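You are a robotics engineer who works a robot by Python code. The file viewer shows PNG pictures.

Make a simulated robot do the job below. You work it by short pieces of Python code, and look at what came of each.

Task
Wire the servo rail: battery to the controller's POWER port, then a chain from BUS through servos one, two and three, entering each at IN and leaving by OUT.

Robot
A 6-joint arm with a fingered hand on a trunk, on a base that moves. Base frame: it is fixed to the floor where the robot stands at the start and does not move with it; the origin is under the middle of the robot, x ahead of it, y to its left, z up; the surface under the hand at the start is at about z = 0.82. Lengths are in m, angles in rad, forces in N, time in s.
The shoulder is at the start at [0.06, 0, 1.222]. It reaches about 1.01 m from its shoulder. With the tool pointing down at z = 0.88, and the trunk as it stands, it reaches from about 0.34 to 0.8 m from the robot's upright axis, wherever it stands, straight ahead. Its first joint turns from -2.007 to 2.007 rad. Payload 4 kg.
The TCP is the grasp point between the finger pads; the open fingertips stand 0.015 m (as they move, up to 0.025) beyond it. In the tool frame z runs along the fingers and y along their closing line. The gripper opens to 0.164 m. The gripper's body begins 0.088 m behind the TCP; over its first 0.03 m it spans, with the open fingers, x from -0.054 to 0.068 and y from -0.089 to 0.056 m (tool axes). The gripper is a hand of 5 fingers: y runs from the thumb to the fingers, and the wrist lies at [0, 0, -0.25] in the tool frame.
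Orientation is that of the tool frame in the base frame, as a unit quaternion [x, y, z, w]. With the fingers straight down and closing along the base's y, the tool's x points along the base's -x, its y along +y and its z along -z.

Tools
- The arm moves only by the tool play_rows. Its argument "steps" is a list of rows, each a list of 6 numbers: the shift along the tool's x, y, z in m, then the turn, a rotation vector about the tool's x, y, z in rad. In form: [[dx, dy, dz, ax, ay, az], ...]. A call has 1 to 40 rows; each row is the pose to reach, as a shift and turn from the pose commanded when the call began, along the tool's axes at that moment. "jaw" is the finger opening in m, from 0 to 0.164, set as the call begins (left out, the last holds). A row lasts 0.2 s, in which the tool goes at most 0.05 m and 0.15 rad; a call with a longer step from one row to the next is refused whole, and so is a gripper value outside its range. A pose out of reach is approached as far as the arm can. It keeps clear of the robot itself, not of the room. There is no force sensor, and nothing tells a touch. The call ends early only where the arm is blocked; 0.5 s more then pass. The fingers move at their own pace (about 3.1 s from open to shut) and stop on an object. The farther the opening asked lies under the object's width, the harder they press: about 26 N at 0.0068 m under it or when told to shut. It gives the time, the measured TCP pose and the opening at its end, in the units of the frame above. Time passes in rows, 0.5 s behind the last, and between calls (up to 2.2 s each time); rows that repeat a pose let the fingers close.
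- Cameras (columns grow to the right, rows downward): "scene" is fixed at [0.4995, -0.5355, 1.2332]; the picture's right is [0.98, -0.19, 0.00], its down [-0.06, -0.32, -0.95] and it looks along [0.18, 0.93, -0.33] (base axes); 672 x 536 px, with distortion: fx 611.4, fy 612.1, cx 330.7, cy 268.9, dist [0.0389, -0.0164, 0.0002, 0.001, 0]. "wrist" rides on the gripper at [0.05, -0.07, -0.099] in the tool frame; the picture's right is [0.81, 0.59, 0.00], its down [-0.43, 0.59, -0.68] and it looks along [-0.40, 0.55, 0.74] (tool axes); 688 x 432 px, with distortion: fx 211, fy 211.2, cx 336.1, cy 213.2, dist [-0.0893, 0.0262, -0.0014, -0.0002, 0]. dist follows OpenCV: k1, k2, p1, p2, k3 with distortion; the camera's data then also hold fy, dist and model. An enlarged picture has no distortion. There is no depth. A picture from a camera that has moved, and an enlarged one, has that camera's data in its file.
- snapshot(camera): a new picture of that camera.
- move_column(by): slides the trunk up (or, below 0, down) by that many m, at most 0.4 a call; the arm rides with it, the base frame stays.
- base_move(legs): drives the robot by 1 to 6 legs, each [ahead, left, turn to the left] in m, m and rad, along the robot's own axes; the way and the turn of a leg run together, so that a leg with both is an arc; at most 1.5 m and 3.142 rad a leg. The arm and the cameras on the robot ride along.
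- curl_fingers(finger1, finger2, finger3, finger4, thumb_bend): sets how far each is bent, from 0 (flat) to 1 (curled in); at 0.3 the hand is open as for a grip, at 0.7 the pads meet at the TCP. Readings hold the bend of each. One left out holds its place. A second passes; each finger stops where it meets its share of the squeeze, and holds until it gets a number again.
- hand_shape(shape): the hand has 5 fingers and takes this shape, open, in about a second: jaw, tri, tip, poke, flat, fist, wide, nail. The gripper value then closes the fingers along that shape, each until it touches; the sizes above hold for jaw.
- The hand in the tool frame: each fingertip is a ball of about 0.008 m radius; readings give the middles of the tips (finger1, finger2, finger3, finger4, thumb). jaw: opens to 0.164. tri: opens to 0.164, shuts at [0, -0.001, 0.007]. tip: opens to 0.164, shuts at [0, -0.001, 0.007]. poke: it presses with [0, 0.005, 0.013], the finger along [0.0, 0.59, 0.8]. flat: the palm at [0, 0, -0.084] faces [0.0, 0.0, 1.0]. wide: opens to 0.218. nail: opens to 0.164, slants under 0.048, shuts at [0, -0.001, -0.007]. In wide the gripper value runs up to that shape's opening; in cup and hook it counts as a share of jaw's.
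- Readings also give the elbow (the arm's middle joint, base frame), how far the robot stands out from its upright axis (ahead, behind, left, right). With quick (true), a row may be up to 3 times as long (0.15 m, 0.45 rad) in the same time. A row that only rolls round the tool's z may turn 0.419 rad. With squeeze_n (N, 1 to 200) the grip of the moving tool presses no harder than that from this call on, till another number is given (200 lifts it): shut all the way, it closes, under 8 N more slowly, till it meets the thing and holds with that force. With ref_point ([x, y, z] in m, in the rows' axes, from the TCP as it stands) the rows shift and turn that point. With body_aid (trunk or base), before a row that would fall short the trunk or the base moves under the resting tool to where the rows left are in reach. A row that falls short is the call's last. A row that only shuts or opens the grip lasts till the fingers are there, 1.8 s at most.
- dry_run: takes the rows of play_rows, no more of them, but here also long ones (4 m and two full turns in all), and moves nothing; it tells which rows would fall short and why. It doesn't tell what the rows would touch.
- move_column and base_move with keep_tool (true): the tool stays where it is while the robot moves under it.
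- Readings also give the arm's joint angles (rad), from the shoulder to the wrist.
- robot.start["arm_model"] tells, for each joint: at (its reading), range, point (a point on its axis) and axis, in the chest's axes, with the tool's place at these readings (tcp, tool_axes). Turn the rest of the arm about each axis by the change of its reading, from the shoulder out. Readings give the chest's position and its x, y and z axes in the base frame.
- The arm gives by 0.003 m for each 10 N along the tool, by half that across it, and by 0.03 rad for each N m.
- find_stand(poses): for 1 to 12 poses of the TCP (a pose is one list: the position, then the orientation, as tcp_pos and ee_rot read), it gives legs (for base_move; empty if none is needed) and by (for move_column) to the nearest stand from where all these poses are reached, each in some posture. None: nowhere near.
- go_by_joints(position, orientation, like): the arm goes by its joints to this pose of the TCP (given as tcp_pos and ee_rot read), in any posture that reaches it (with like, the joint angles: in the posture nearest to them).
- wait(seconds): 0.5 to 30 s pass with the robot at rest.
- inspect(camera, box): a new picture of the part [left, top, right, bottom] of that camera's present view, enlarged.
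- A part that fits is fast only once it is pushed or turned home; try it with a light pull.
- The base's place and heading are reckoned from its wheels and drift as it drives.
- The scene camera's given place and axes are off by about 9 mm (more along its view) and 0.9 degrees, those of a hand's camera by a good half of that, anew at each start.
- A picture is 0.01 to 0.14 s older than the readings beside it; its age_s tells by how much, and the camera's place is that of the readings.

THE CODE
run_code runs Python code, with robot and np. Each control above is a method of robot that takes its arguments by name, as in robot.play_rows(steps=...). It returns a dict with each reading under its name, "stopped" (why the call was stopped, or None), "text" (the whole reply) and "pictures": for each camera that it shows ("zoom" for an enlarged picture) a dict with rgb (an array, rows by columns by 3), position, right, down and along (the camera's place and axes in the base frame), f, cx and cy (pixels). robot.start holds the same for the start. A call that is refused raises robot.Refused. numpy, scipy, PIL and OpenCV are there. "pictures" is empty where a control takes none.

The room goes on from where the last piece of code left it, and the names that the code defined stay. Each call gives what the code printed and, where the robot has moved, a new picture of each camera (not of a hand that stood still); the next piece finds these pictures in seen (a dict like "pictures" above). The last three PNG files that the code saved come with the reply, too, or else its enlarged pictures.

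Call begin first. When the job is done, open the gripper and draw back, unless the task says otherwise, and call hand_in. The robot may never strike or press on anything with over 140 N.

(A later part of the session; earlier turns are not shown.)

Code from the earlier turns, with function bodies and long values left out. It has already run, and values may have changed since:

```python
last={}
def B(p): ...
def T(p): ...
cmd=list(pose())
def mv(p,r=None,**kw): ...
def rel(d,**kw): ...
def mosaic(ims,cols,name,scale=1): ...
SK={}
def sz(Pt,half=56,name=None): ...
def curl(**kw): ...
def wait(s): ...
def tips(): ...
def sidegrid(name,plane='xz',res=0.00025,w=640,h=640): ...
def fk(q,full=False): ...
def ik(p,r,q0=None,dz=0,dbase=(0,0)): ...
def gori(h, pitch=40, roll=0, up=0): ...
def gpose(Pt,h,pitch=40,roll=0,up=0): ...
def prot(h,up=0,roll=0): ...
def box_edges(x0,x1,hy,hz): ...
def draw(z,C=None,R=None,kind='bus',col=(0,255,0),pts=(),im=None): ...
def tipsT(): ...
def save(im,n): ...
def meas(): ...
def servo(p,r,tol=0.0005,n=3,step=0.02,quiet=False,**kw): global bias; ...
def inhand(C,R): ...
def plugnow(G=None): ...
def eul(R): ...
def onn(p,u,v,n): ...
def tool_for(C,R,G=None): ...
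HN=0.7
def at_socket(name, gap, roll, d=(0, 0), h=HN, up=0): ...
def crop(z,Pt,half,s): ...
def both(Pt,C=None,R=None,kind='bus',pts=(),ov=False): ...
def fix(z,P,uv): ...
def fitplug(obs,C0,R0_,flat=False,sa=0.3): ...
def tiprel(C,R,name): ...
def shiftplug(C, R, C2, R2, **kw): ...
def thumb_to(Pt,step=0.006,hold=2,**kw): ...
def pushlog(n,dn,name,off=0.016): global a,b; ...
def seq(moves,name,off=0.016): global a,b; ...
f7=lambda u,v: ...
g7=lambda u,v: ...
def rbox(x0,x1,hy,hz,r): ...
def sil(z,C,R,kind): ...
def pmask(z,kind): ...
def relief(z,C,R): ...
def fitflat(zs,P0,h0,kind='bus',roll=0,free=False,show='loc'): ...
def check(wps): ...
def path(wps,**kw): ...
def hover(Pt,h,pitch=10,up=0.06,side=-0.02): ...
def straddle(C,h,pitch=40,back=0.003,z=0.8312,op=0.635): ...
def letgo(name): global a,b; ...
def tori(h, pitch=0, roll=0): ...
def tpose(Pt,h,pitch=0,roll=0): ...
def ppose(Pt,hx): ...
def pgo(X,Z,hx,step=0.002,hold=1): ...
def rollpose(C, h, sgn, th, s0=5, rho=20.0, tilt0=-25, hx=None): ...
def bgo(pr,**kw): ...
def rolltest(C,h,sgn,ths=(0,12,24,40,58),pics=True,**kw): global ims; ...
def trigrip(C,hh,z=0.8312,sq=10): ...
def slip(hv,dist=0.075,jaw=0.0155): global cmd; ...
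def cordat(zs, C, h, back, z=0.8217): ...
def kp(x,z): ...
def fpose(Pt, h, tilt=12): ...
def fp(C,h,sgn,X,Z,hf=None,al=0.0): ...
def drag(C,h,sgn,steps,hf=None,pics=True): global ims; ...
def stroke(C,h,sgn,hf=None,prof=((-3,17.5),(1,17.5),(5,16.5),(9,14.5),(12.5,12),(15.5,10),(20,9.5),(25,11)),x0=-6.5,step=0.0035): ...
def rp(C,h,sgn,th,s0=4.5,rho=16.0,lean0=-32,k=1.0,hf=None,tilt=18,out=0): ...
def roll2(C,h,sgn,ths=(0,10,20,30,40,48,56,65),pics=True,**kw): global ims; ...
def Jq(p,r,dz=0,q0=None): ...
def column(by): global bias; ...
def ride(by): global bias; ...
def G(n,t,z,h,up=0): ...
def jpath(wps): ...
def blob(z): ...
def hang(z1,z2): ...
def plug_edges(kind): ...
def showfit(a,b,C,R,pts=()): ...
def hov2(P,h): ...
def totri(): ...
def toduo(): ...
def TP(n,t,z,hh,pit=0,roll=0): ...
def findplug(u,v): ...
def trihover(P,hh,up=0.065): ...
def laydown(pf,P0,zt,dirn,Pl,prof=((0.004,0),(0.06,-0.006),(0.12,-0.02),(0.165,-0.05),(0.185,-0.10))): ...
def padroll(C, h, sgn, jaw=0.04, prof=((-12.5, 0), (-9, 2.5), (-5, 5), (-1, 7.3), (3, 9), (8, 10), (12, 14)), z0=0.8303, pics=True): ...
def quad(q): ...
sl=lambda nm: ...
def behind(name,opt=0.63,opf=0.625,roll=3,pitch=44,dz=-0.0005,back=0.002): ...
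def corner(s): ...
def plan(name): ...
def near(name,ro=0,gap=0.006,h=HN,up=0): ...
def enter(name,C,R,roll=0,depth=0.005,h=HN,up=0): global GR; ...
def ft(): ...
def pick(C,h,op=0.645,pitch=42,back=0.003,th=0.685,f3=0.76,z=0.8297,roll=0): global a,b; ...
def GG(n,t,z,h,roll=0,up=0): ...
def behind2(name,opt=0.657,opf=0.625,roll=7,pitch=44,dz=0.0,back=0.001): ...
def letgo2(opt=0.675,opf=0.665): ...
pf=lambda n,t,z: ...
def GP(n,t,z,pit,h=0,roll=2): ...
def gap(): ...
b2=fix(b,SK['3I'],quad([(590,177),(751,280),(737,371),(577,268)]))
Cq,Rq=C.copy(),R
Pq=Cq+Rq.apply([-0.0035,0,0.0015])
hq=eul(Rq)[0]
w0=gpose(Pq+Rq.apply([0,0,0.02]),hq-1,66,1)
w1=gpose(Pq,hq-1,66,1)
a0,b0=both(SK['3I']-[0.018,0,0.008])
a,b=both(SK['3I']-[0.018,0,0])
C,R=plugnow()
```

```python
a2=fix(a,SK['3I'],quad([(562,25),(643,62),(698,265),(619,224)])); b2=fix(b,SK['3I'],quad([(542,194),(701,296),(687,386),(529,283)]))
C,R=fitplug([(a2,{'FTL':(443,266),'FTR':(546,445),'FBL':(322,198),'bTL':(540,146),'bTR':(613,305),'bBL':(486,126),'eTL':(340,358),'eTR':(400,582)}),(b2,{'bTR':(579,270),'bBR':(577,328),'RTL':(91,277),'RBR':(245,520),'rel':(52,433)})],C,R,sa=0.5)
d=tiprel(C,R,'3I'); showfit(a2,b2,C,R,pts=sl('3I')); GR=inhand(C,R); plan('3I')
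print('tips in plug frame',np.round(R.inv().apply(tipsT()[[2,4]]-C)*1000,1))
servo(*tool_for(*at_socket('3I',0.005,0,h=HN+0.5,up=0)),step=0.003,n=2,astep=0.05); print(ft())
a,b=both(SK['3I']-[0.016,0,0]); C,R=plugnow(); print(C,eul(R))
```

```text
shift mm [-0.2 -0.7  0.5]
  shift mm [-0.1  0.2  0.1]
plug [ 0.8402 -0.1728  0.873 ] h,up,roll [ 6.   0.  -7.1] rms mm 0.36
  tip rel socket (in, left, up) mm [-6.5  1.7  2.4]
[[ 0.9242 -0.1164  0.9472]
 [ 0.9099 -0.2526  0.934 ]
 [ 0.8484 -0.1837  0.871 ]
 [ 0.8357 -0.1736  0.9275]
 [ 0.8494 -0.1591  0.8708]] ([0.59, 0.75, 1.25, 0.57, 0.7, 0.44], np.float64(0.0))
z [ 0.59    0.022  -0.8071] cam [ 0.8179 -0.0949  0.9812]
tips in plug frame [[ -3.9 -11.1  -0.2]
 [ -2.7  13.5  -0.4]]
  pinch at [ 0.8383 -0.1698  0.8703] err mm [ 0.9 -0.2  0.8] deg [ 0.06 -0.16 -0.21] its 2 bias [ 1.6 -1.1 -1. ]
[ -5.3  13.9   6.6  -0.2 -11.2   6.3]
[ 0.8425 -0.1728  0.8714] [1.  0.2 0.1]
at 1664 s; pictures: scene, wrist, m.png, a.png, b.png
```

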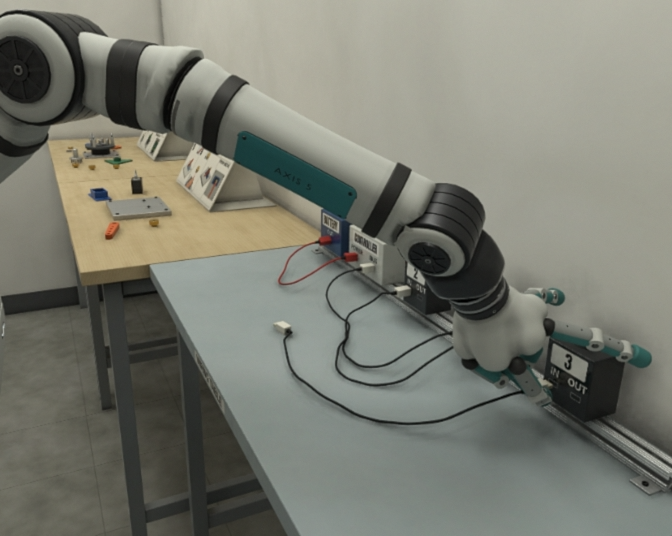

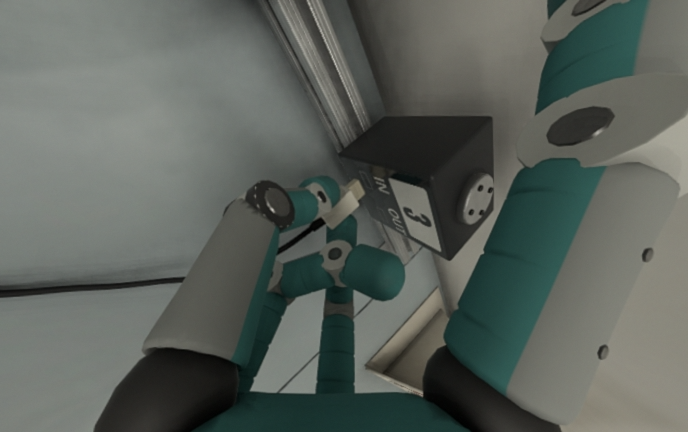

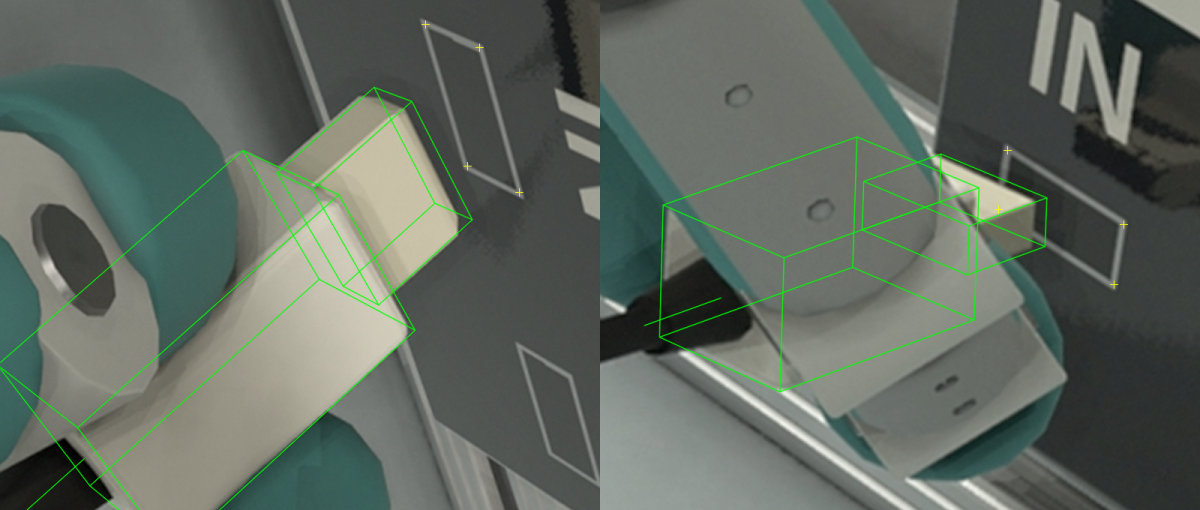

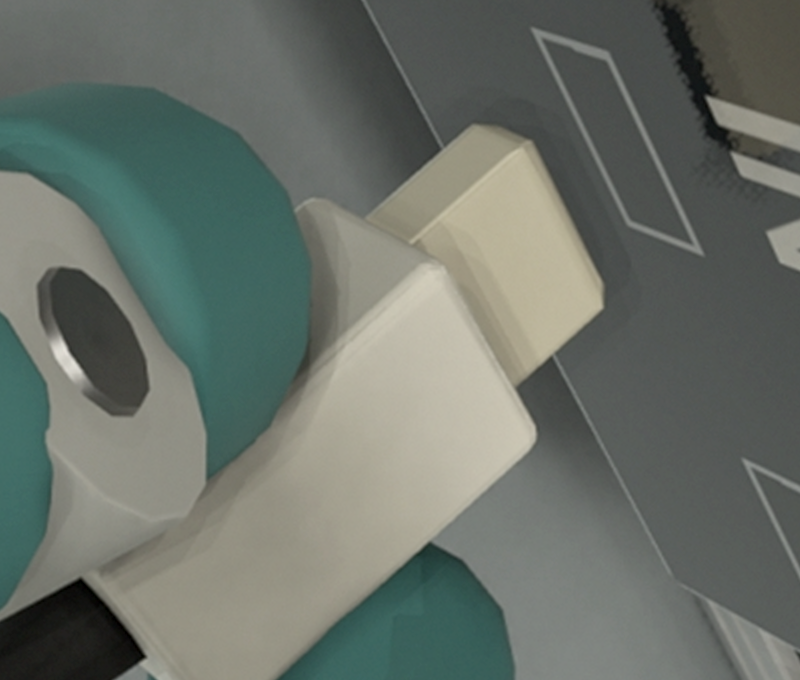

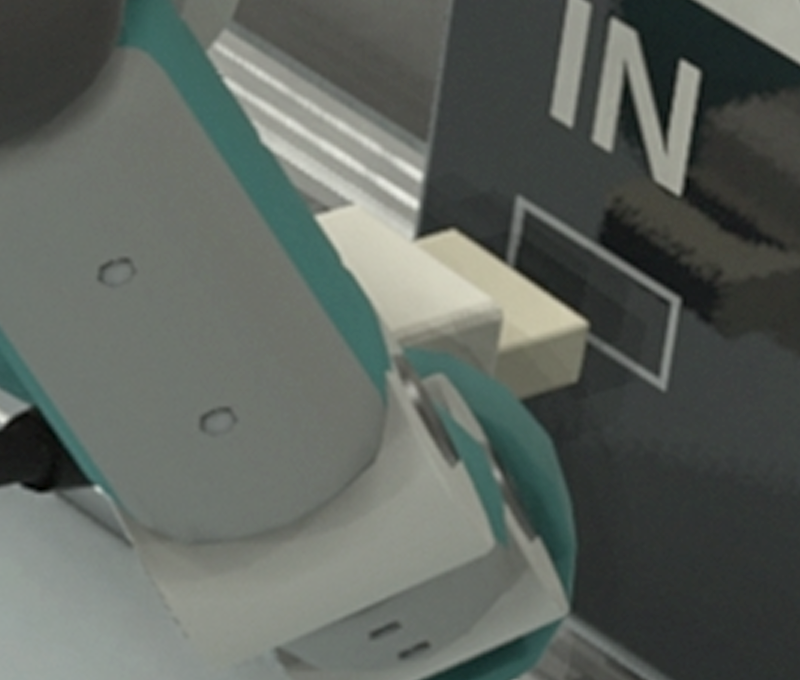

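```python
a2=fix(a,SK['3I'],quad([(533,28),(610,52),(703,255),(629,226)])); b2=fix(b,SK['3I'],quad([(519,197),(680,299),(666,390),(506,288)]))
C,R=fitplug([(a2,{'FTL':(437,262),'FTR':(540,438),'FBL':(315,194),'bTL':(531,140),'bTR':(606,300),'bBL':(478,122),'eTL':(335,353),'eTR':(400,570)}),(b2,{'FTL':(357,204),'FTR':(502,308),'bTL':(455,228),'bTR':(589,323),'bBR':(580,379)})],C,R,sa=0.1)
d=tiprel(C,R,'3I'); showfit(a2,b2,C,R,pts=sl('3I'))
if np.abs(d[1:]).max()<3 and abs(eul(R)[2])<7:
    enter('3I',C,R,roll=0,depth=0.0045,h=HN,up=0)
    seq([(2,0,0)],'3I')
print(np.round(tipsT(),4))
```

```text
shift mm [-1.  -0.4 -0.3]
  shift mm [-0.1  0.2  0.1]
plug [ 0.8418 -0.1723  0.8712] h,up,roll [ 1.5 -1.   1.3] rms mm 0.4
  tip rel socket (in, left, up) mm [-4.8  0.4  0.3]
0 err [-1.7 -0.2 -0.3] tips [ -5.1  12.7   6.1  -0.2 -11.2   6.3]
0 err [-2.   0.2 -0.5] tips [ -5.6  12.9   6.6  -0.2 -11.2   6.3]
[[ 0.9225 -0.1152  0.946 ]
 [ 0.9078 -0.2516  0.9352]
 [ 0.8476 -0.1836  0.8693]
 [ 0.834  -0.1724  0.9262]
 [ 0.8482 -0.1589  0.8703]]
at 1668 s; pictures: scene, wrist, m.png, a.png, b.png
```

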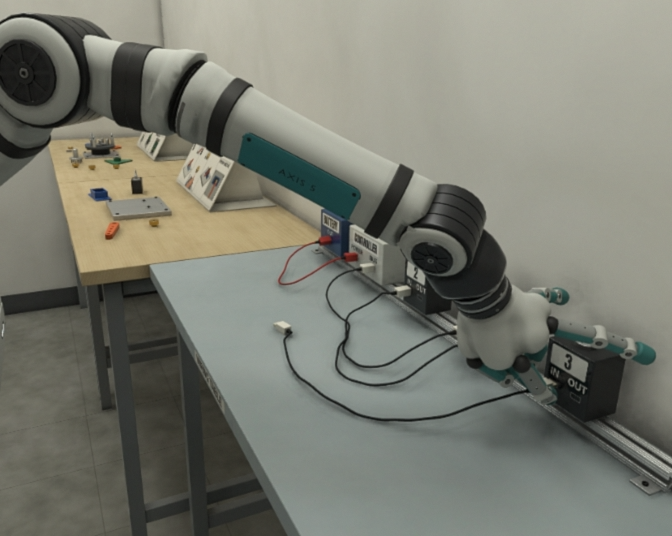

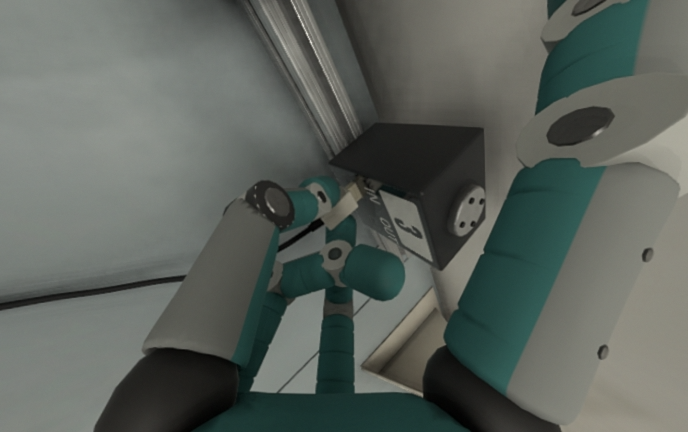

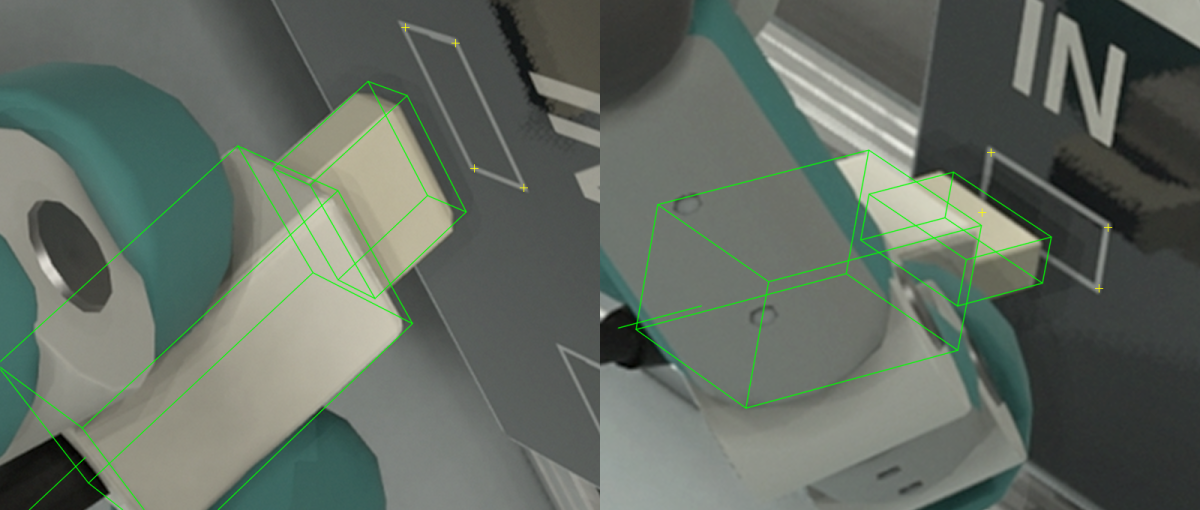

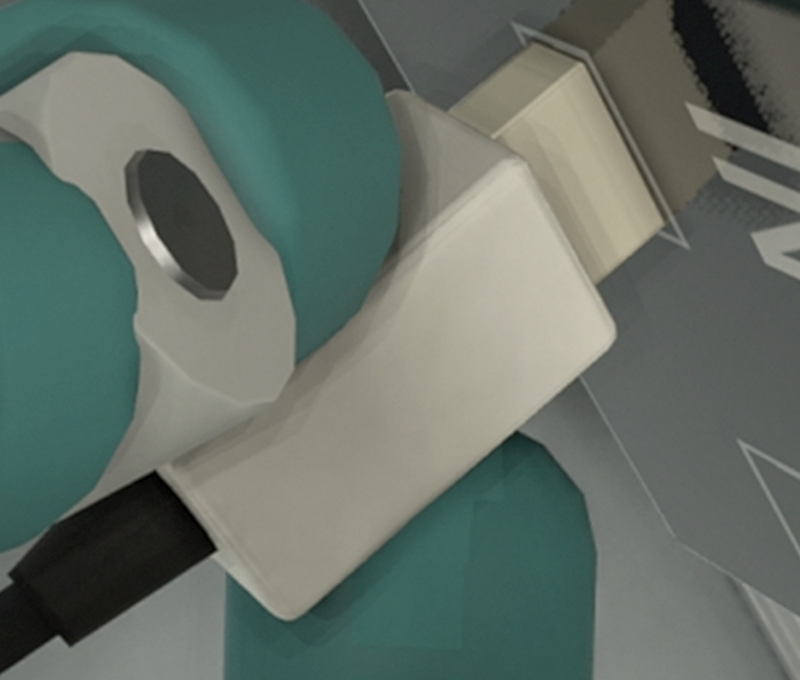

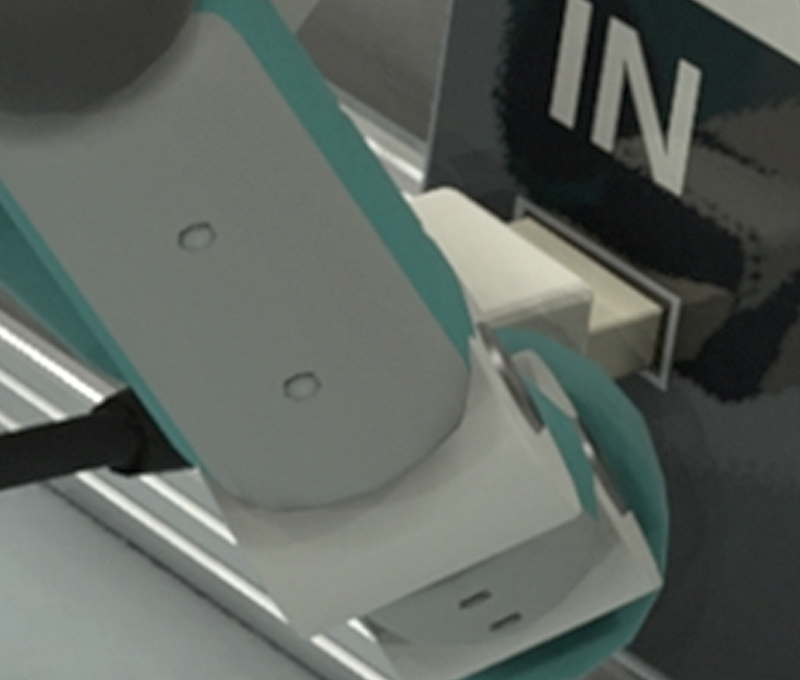

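```python
seq([(1.5,0,0),(1.5,0,0)],'3I'); print(np.round(tipsT(),4),gap())
```

```text
0 err [-2.4  0.3  0.5] tips [ -5.6  12.9   6.6  -0.2 -11.2   6.3]
1 err [-3.2  0.4  0.1] tips [ -5.6  12.9   6.6   0.4 -10.9   7.7]
[[ 0.9239 -0.1149  0.9466]
 [ 0.9093 -0.2512  0.9356]
 [ 0.8489 -0.1832  0.87  ]
 [ 0.8354 -0.1721  0.9269]
 [ 0.8509 -0.1587  0.8703]] 24.56928977402481
at 1669 s; pictures: scene, wrist, m.png
```

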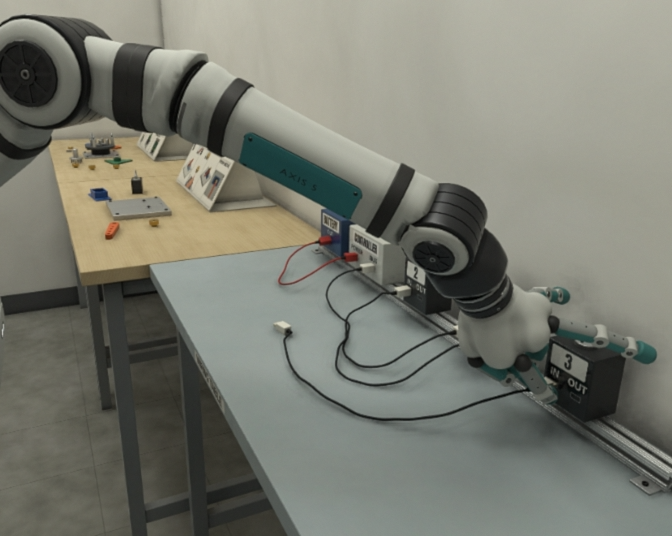

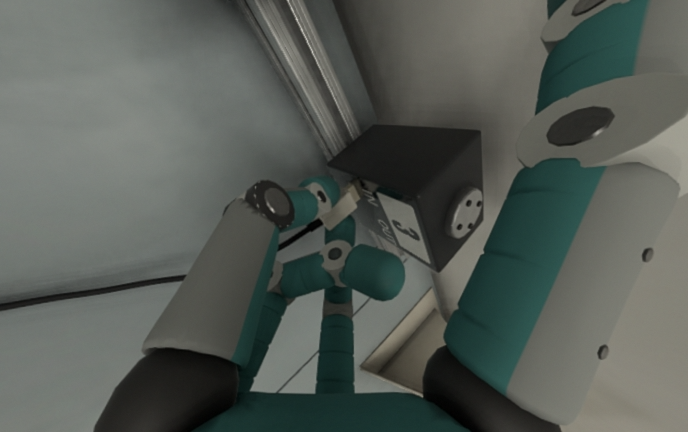

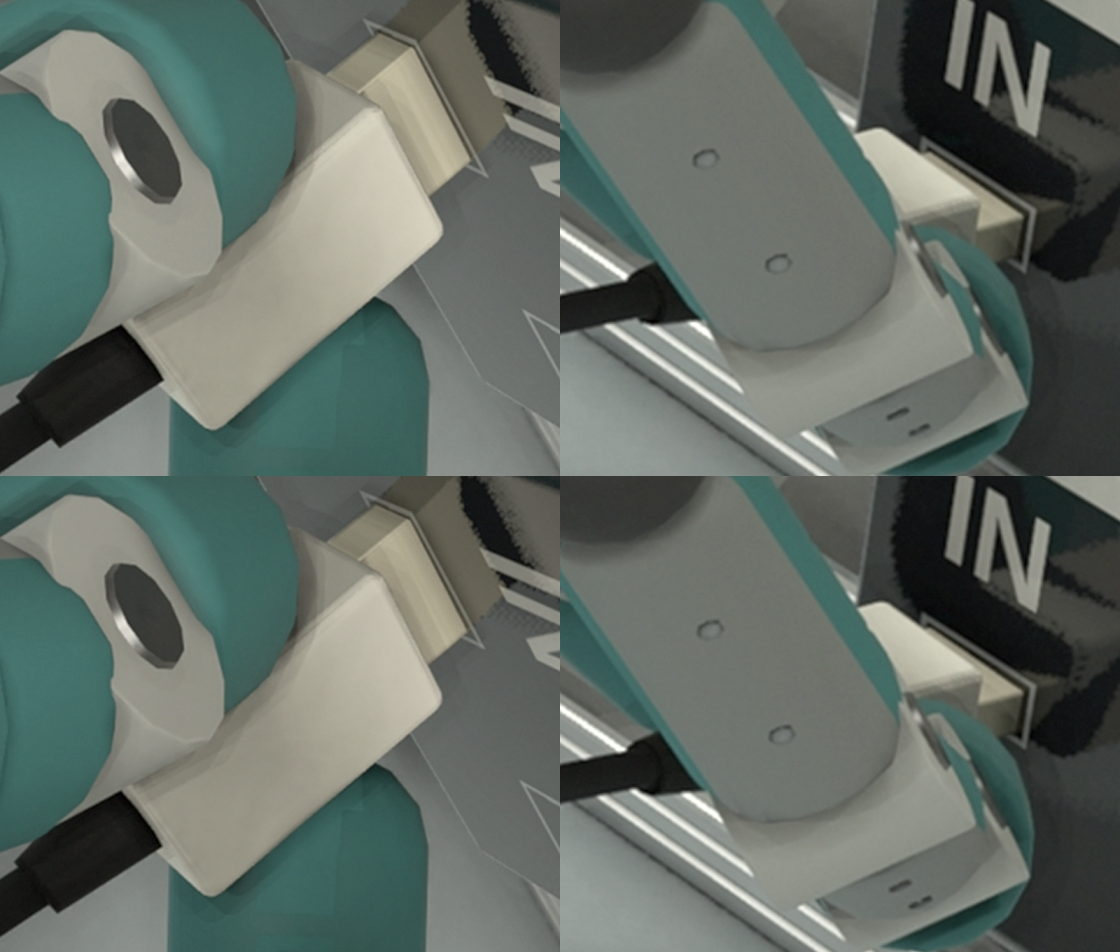

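```python
seq([(1.5,0,0)],'3I'); print(np.round(tipsT(),4),gap())
```

```text
0 err [-3.4  0.   0.2] tips [ -6.6  11.    5.2   0.4 -10.9   7.7]
[[ 0.9254 -0.1161  0.9464]
 [ 0.9107 -0.2524  0.9357]
 [ 0.8484 -0.1828  0.8703]
 [ 0.8369 -0.1732  0.9268]
 [ 0.8523 -0.16    0.8701]] 23.12704045052025
at 1670 s; pictures: scene, wrist, a.png, b.png
```

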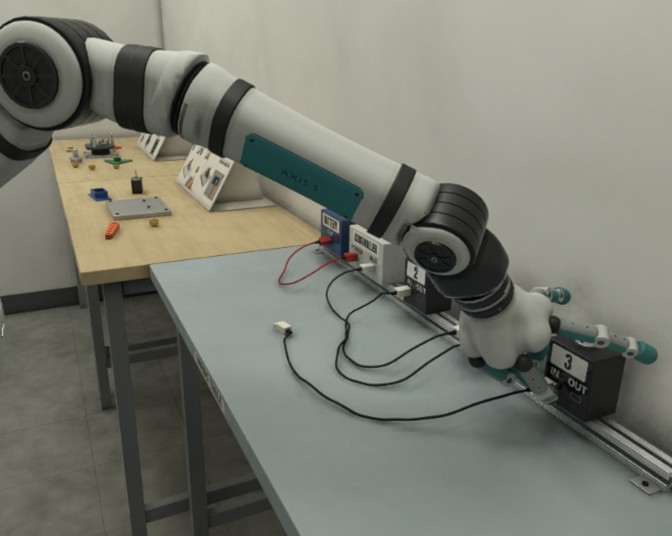

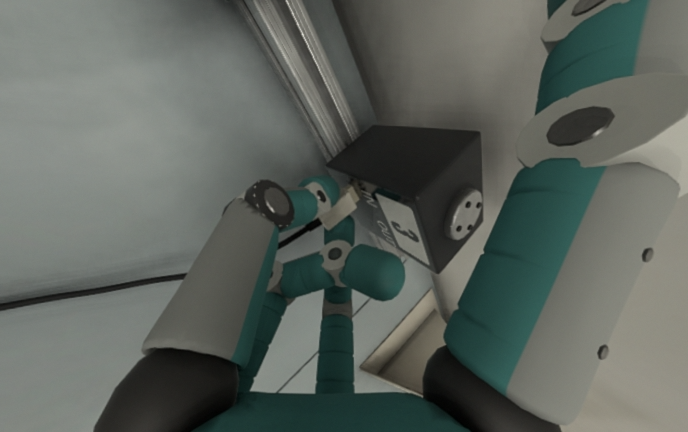

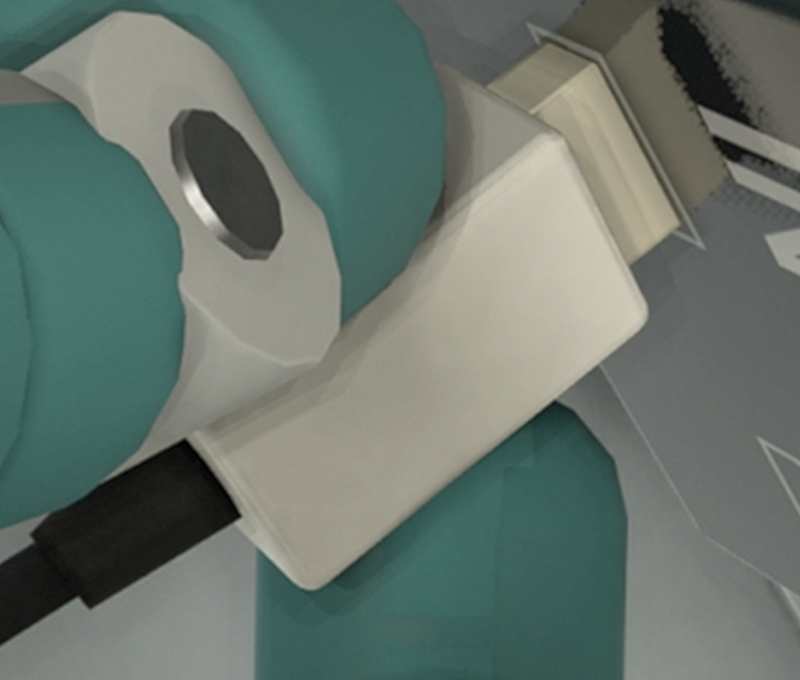

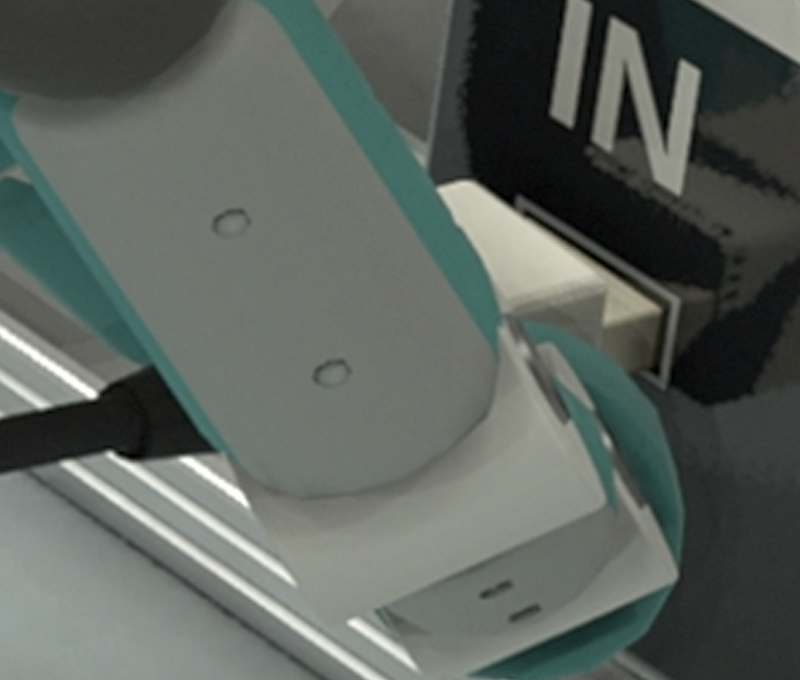

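```python
seq([(1.3,-0.3,0)],'3I'); print(np.round(tipsT(),4),gap())
```

```text
0 err [-4.8 -0.1  0.7] tips [ -6.6  11.    5.2   0.4 -10.9   7.7]
[[ 0.9253 -0.1161  0.9465]
 [ 0.9106 -0.2525  0.9357]
 [ 0.8482 -0.1828  0.8705]
 [ 0.8368 -0.1733  0.927 ]
 [ 0.8521 -0.16    0.8703]] 23.12704045052025
at 1671 s; pictures: scene, wrist, a.png, b.png
```

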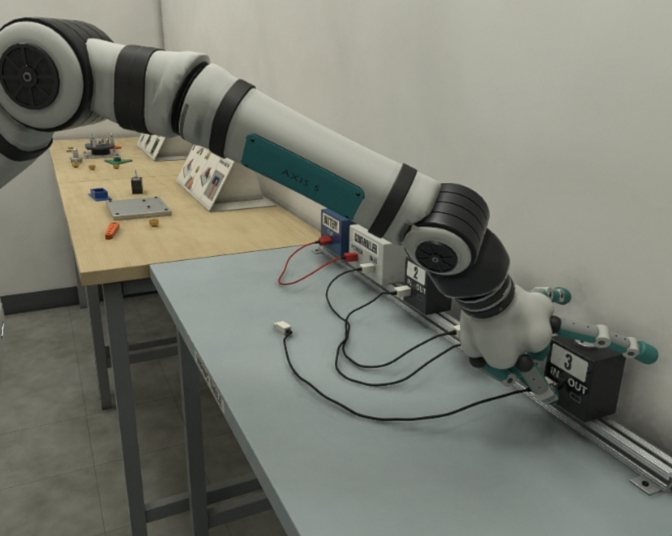

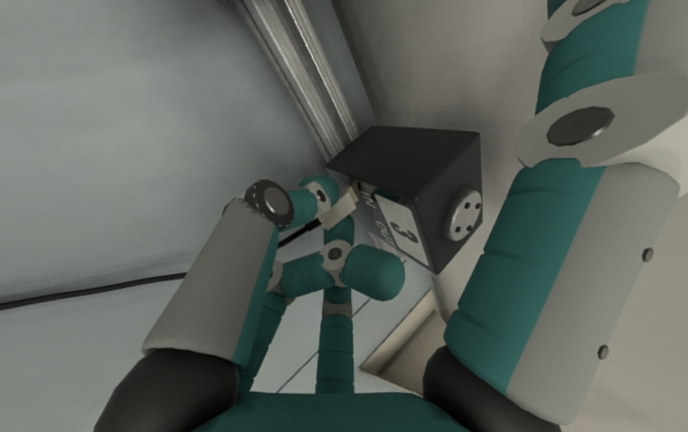

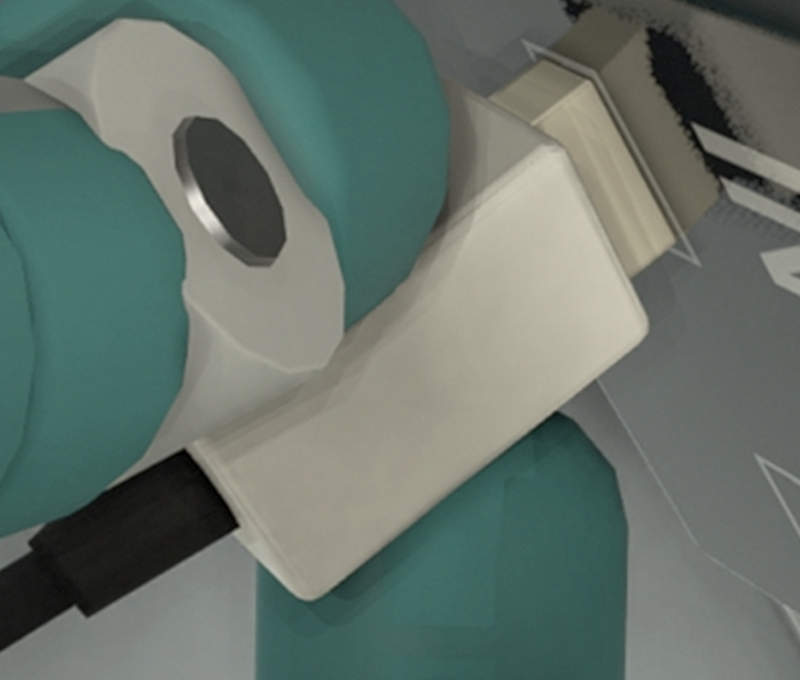

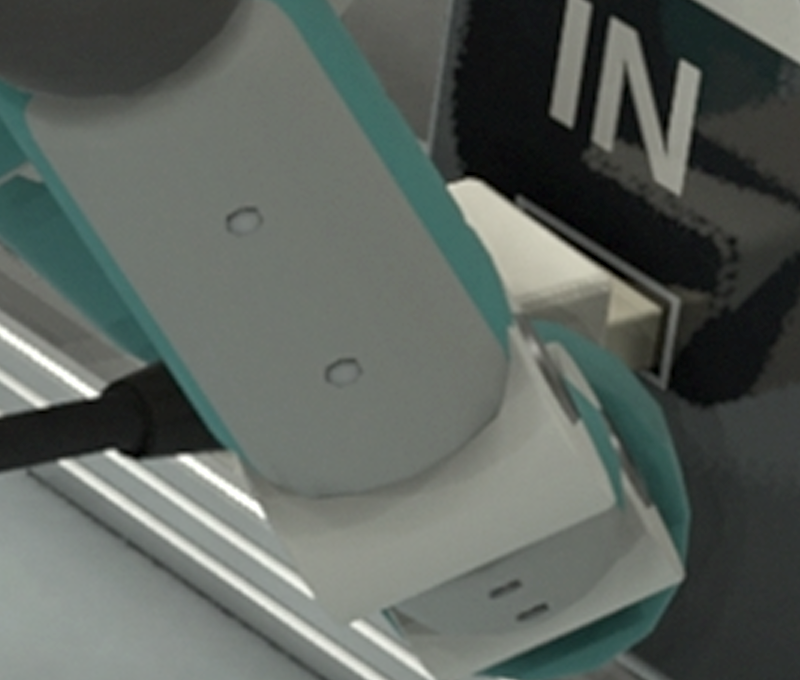

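```python
seq([(1.0,-0.8,0)],'3I'); print(np.round(tipsT(),4),gap())
```

```text
0 err [-5.3  0.6  0.5] tips [ -6.6  11.    5.2   0.4 -10.9   7.7]
[[ 0.9258 -0.1162  0.9463]
 [ 0.9111 -0.2526  0.9355]
 [ 0.8487 -0.1829  0.8703]
 [ 0.8373 -0.1734  0.9268]
 [ 0.8526 -0.1601  0.8701]] 23.12704045052025
at 1672 s; pictures: scene, wrist, a.png, b.png
```

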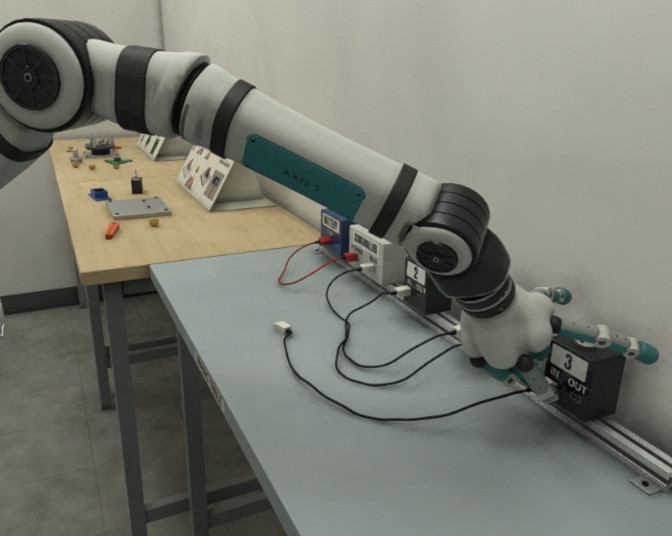

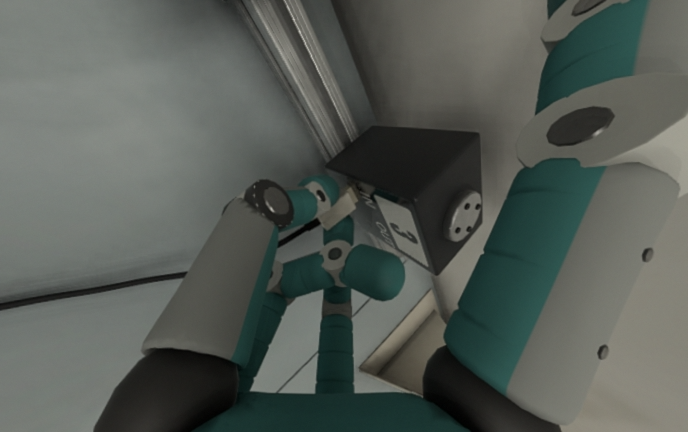

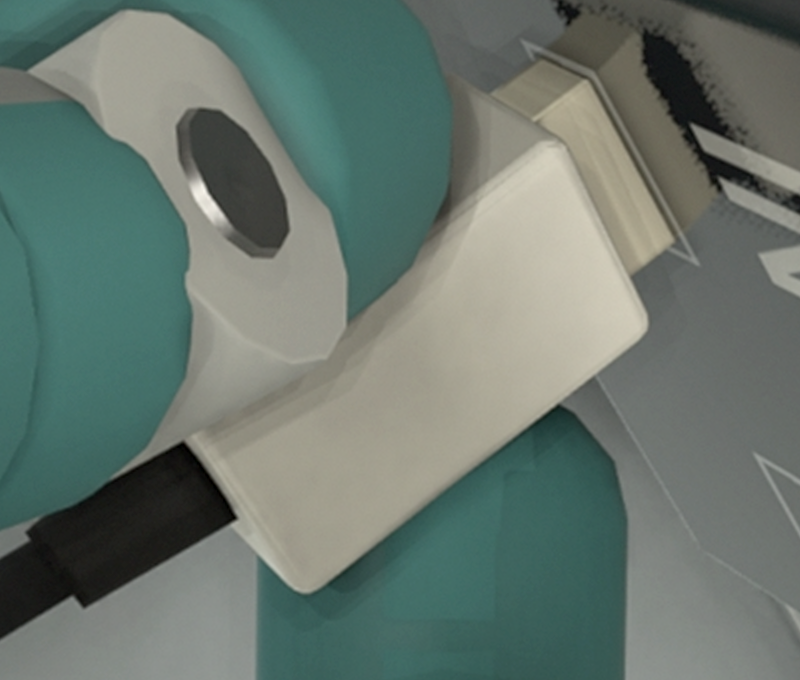

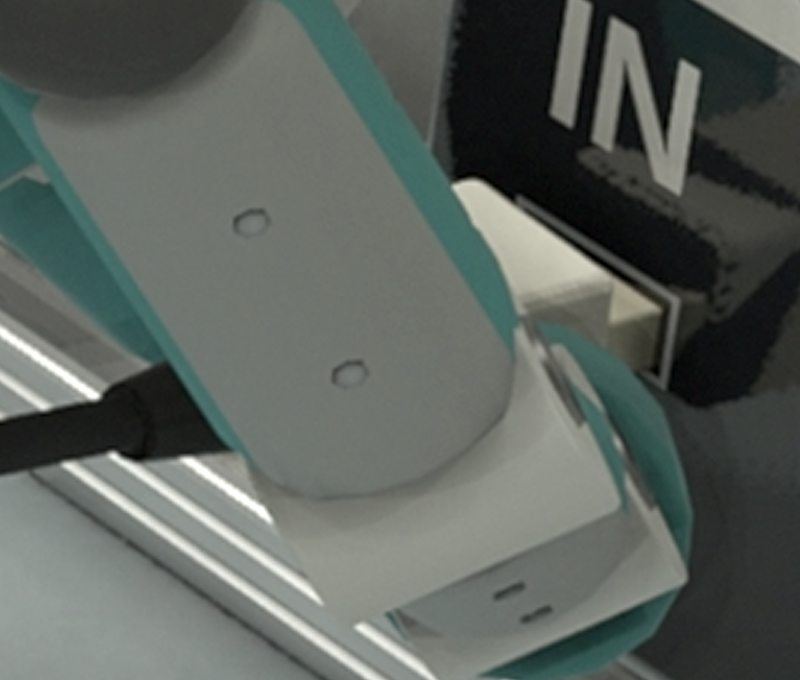

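```python
seq([(1.3,-0.3,0)],'3I'); print(np.round(tipsT(),4),gap())
```

```text
0 err [-4.8  1.7  0.5] tips [ -6.6  11.    5.2   0.  -12.3   7.5]
[[ 0.9271 -0.1148  0.9468]
 [ 0.9127 -0.2513  0.9362]
 [ 0.8501 -0.1817  0.8709]
 [ 0.8387 -0.1722  0.9274]
 [ 0.8533 -0.1576  0.8705]] 24.32570656733325
at 1673 s; pictures: scene, wrist, a.png, b.png
```

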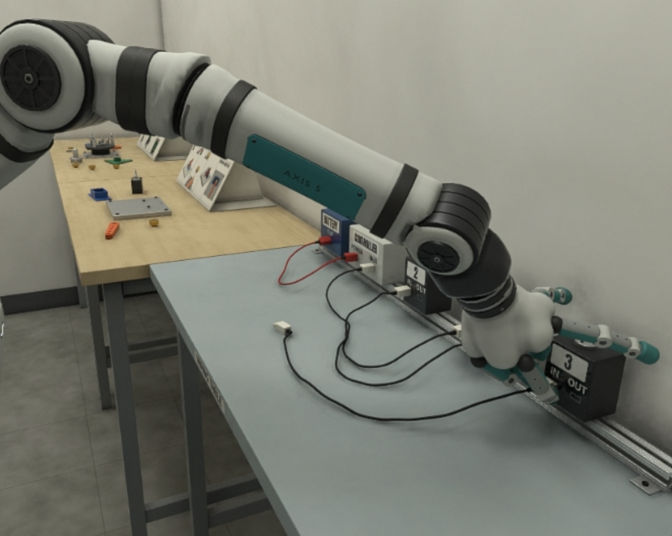

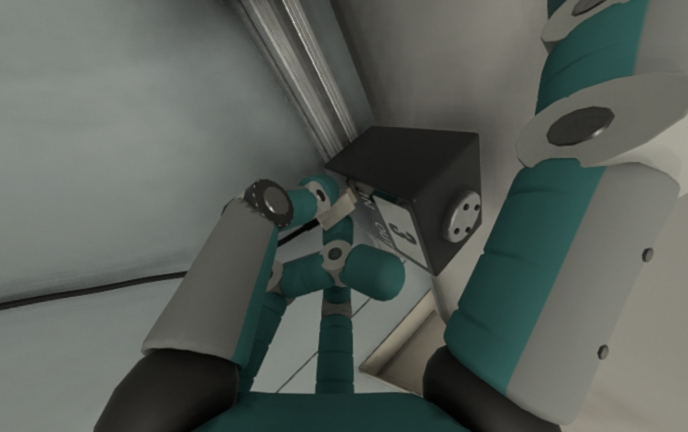

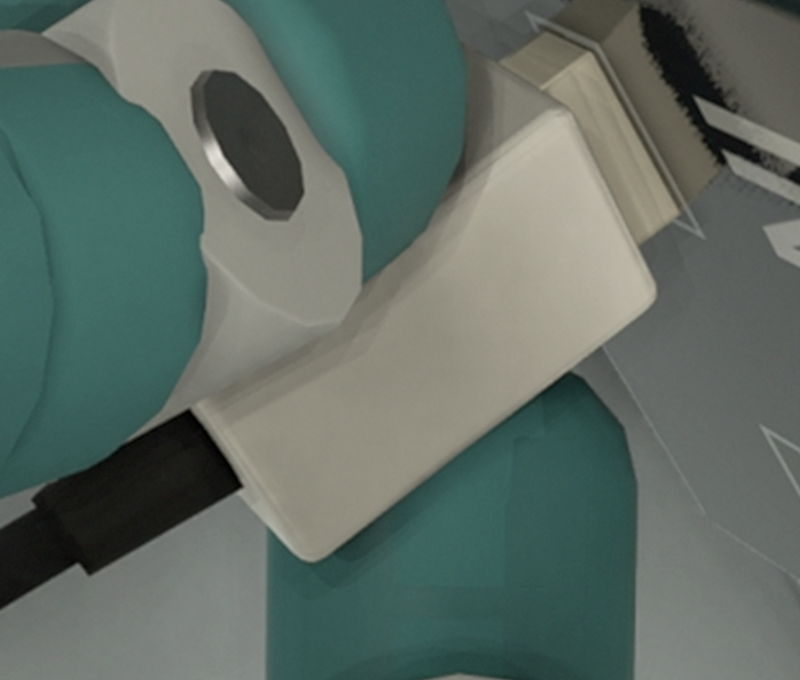

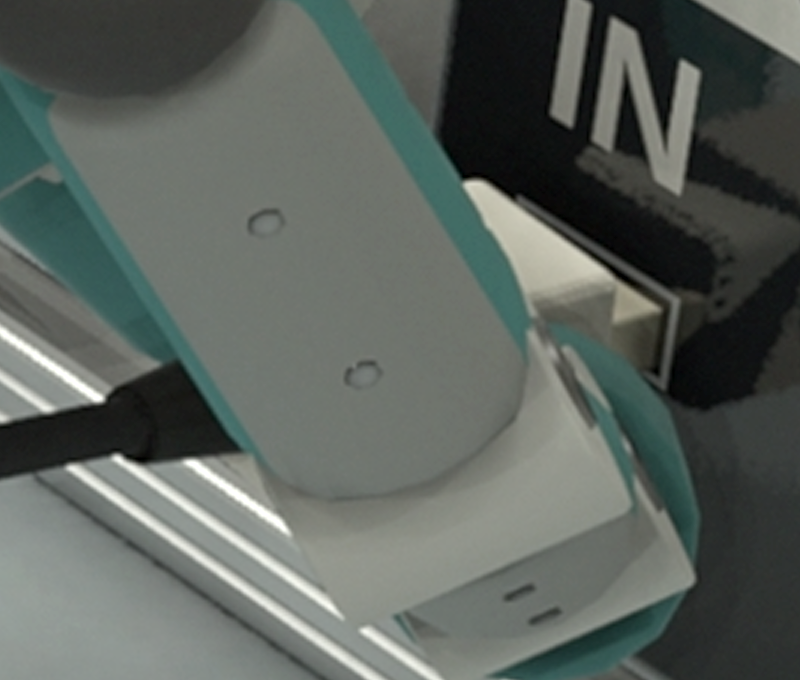

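```python
a,b=behind2('3I',opt=0.65,opf=0.635,roll=3,back=0.0035,dz=-0.001); print(ft()); print(np.round(tipsT()[[2,4]],4))
```

```text
[-13.6  19.1   4.6  -0.1 -18.7   6.9]
  pinch at [ 0.8288 -0.1723  0.8693] err mm [ 0.2  0.3 -0.2] deg [-0.11  0.11 -0.21] its 2 bias [ 0.6 -2.4 -0.2]
[-13.6  19.1   4.6  -0.2 -18.2   6.6]
[[ 0.8255 -0.1949  0.8687]
 [ 0.8274 -0.1553  0.8701]]
at 1678 s; pictures: scene, wrist, a.png, b.png
```

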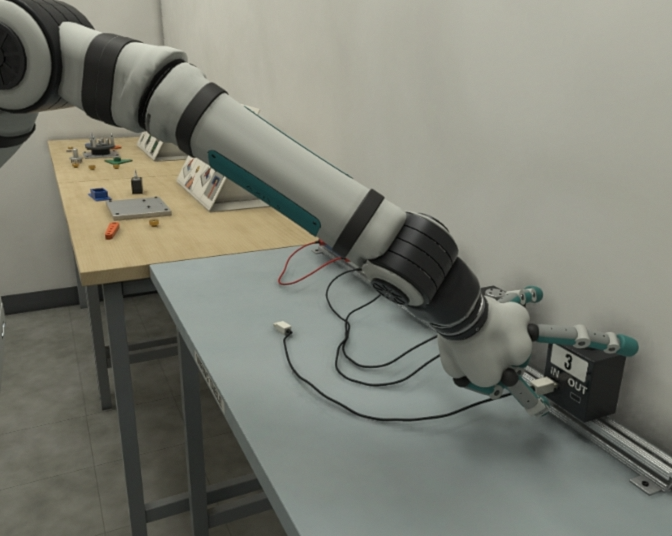

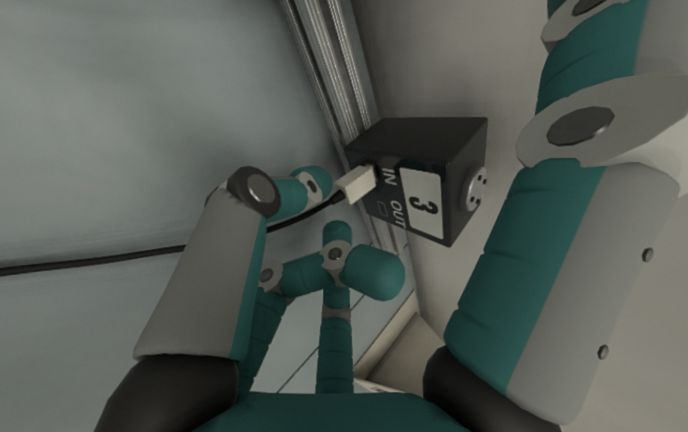

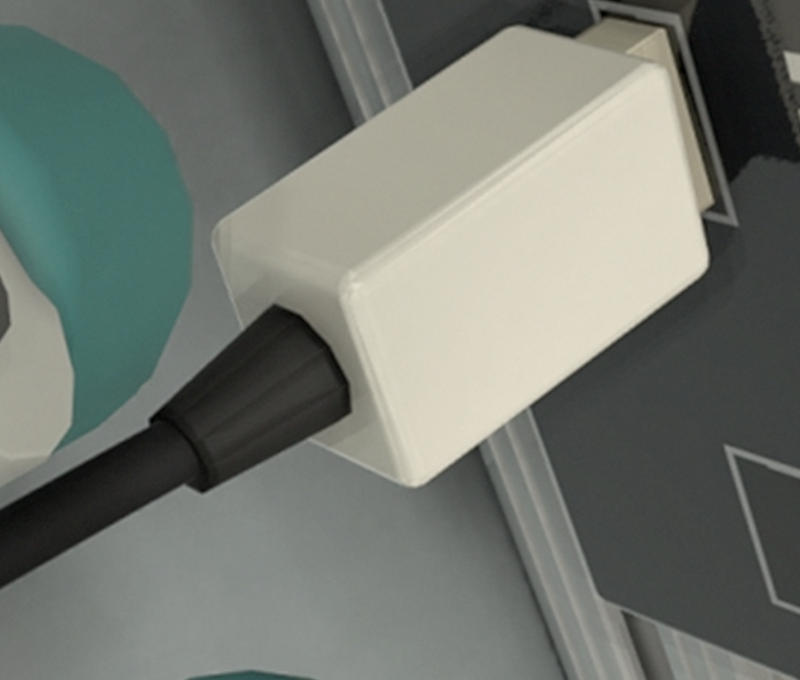

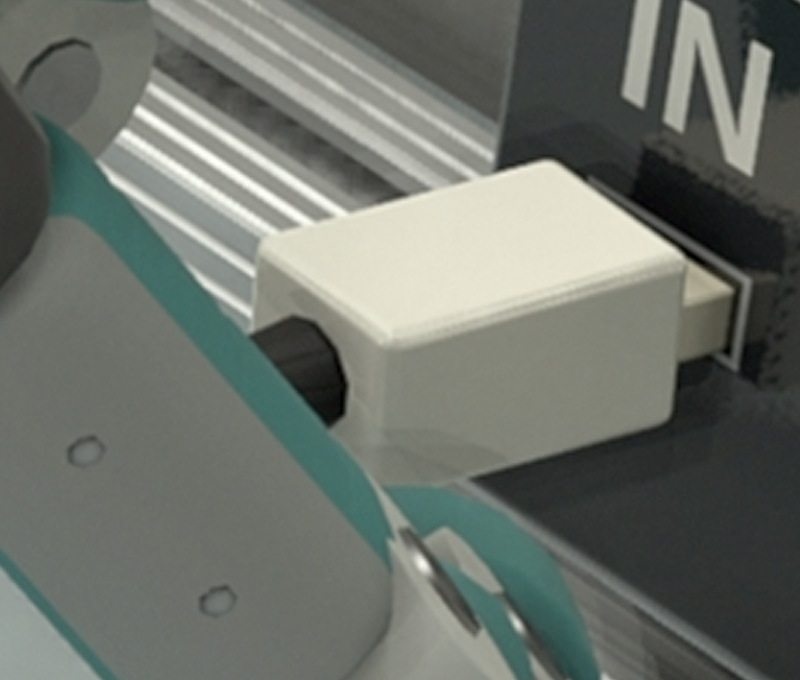

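```python
b2=fix(b,SK['3I'],quad([(590,177),(751,280),(737,371),(577,268)])); a2=fix(a,SK['3I'],quad([(591,1),(681,13),(737,224),(650,208)]))
C,R=fitplug([(a2,{'FTL':(665,62),'FTR':(711,267),'RTR':(415,492),'RTL':(350,276),'FBL':(513,22),'RBL':(208,237)}),(b2,{'FTL':(547,156),'FTR':(688,261),'RTR':(388,345),'RTL':(259,240),'FBR':(674,418)})],SK['3I']-[0.016,0,0],prot(0,0,0),sa=0.3)
tiprel(C,R,'3I'); rear=C+R.apply([-0.012,0,0]); print('rear',rear,'rel',C+R.apply(corner('rel')))
pm,rm=meas(); ct=np.array([T(pm+rm.apply(np.array(x)/1000)) for x in ([-6.3,8.2,6.3],[0.2,-9.5,6.3])]); print(ct)
dd=rear-ct.mean(0); dd[0]=0; print(dd)
servo(pm+B(dd),rm,step=0.002,n=3)
curl(thumb_bend=0.697,finger3=0.688); print(ft(),gap(),np.round(tipsT()[[2,4]],4))
a,b=both(SK['3I']-[0.022,0,0])
```

```text
shift mm [-0.1  0.2  0.1]
  shift mm [-0.5 -0.  -0.5]
plug [ 0.8531 -0.1709  0.8693] h,up,roll [-3.3  3.8  0.1] rms mm 0.44
  tip rel socket (in, left, up) mm [ 6.3 -0.2  0.3]
rear [ 0.8411 -0.1702  0.8685] rel [ 0.8318 -0.1696  0.8679]
[[ 0.8293 -0.1821  0.8702]
 [ 0.8296 -0.1633  0.8716]]
[ 0.      0.0025 -0.0024]
  pinch at [ 0.829  -0.1683  0.8678] err mm [0.2 1.4 0.9] deg [ 0.02 -0.01 -0.  ] its 3 bias [ 1.  -1.7 -1.7]
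[-7.1  9.3  6.9  0.5 -9.9  6.2] 20.66131651178114 [[ 0.8294 -0.1801  0.8679]
 [ 0.8297 -0.1596  0.8703]]
at 1682 s; pictures: scene, wrist, a.png, b.png
```

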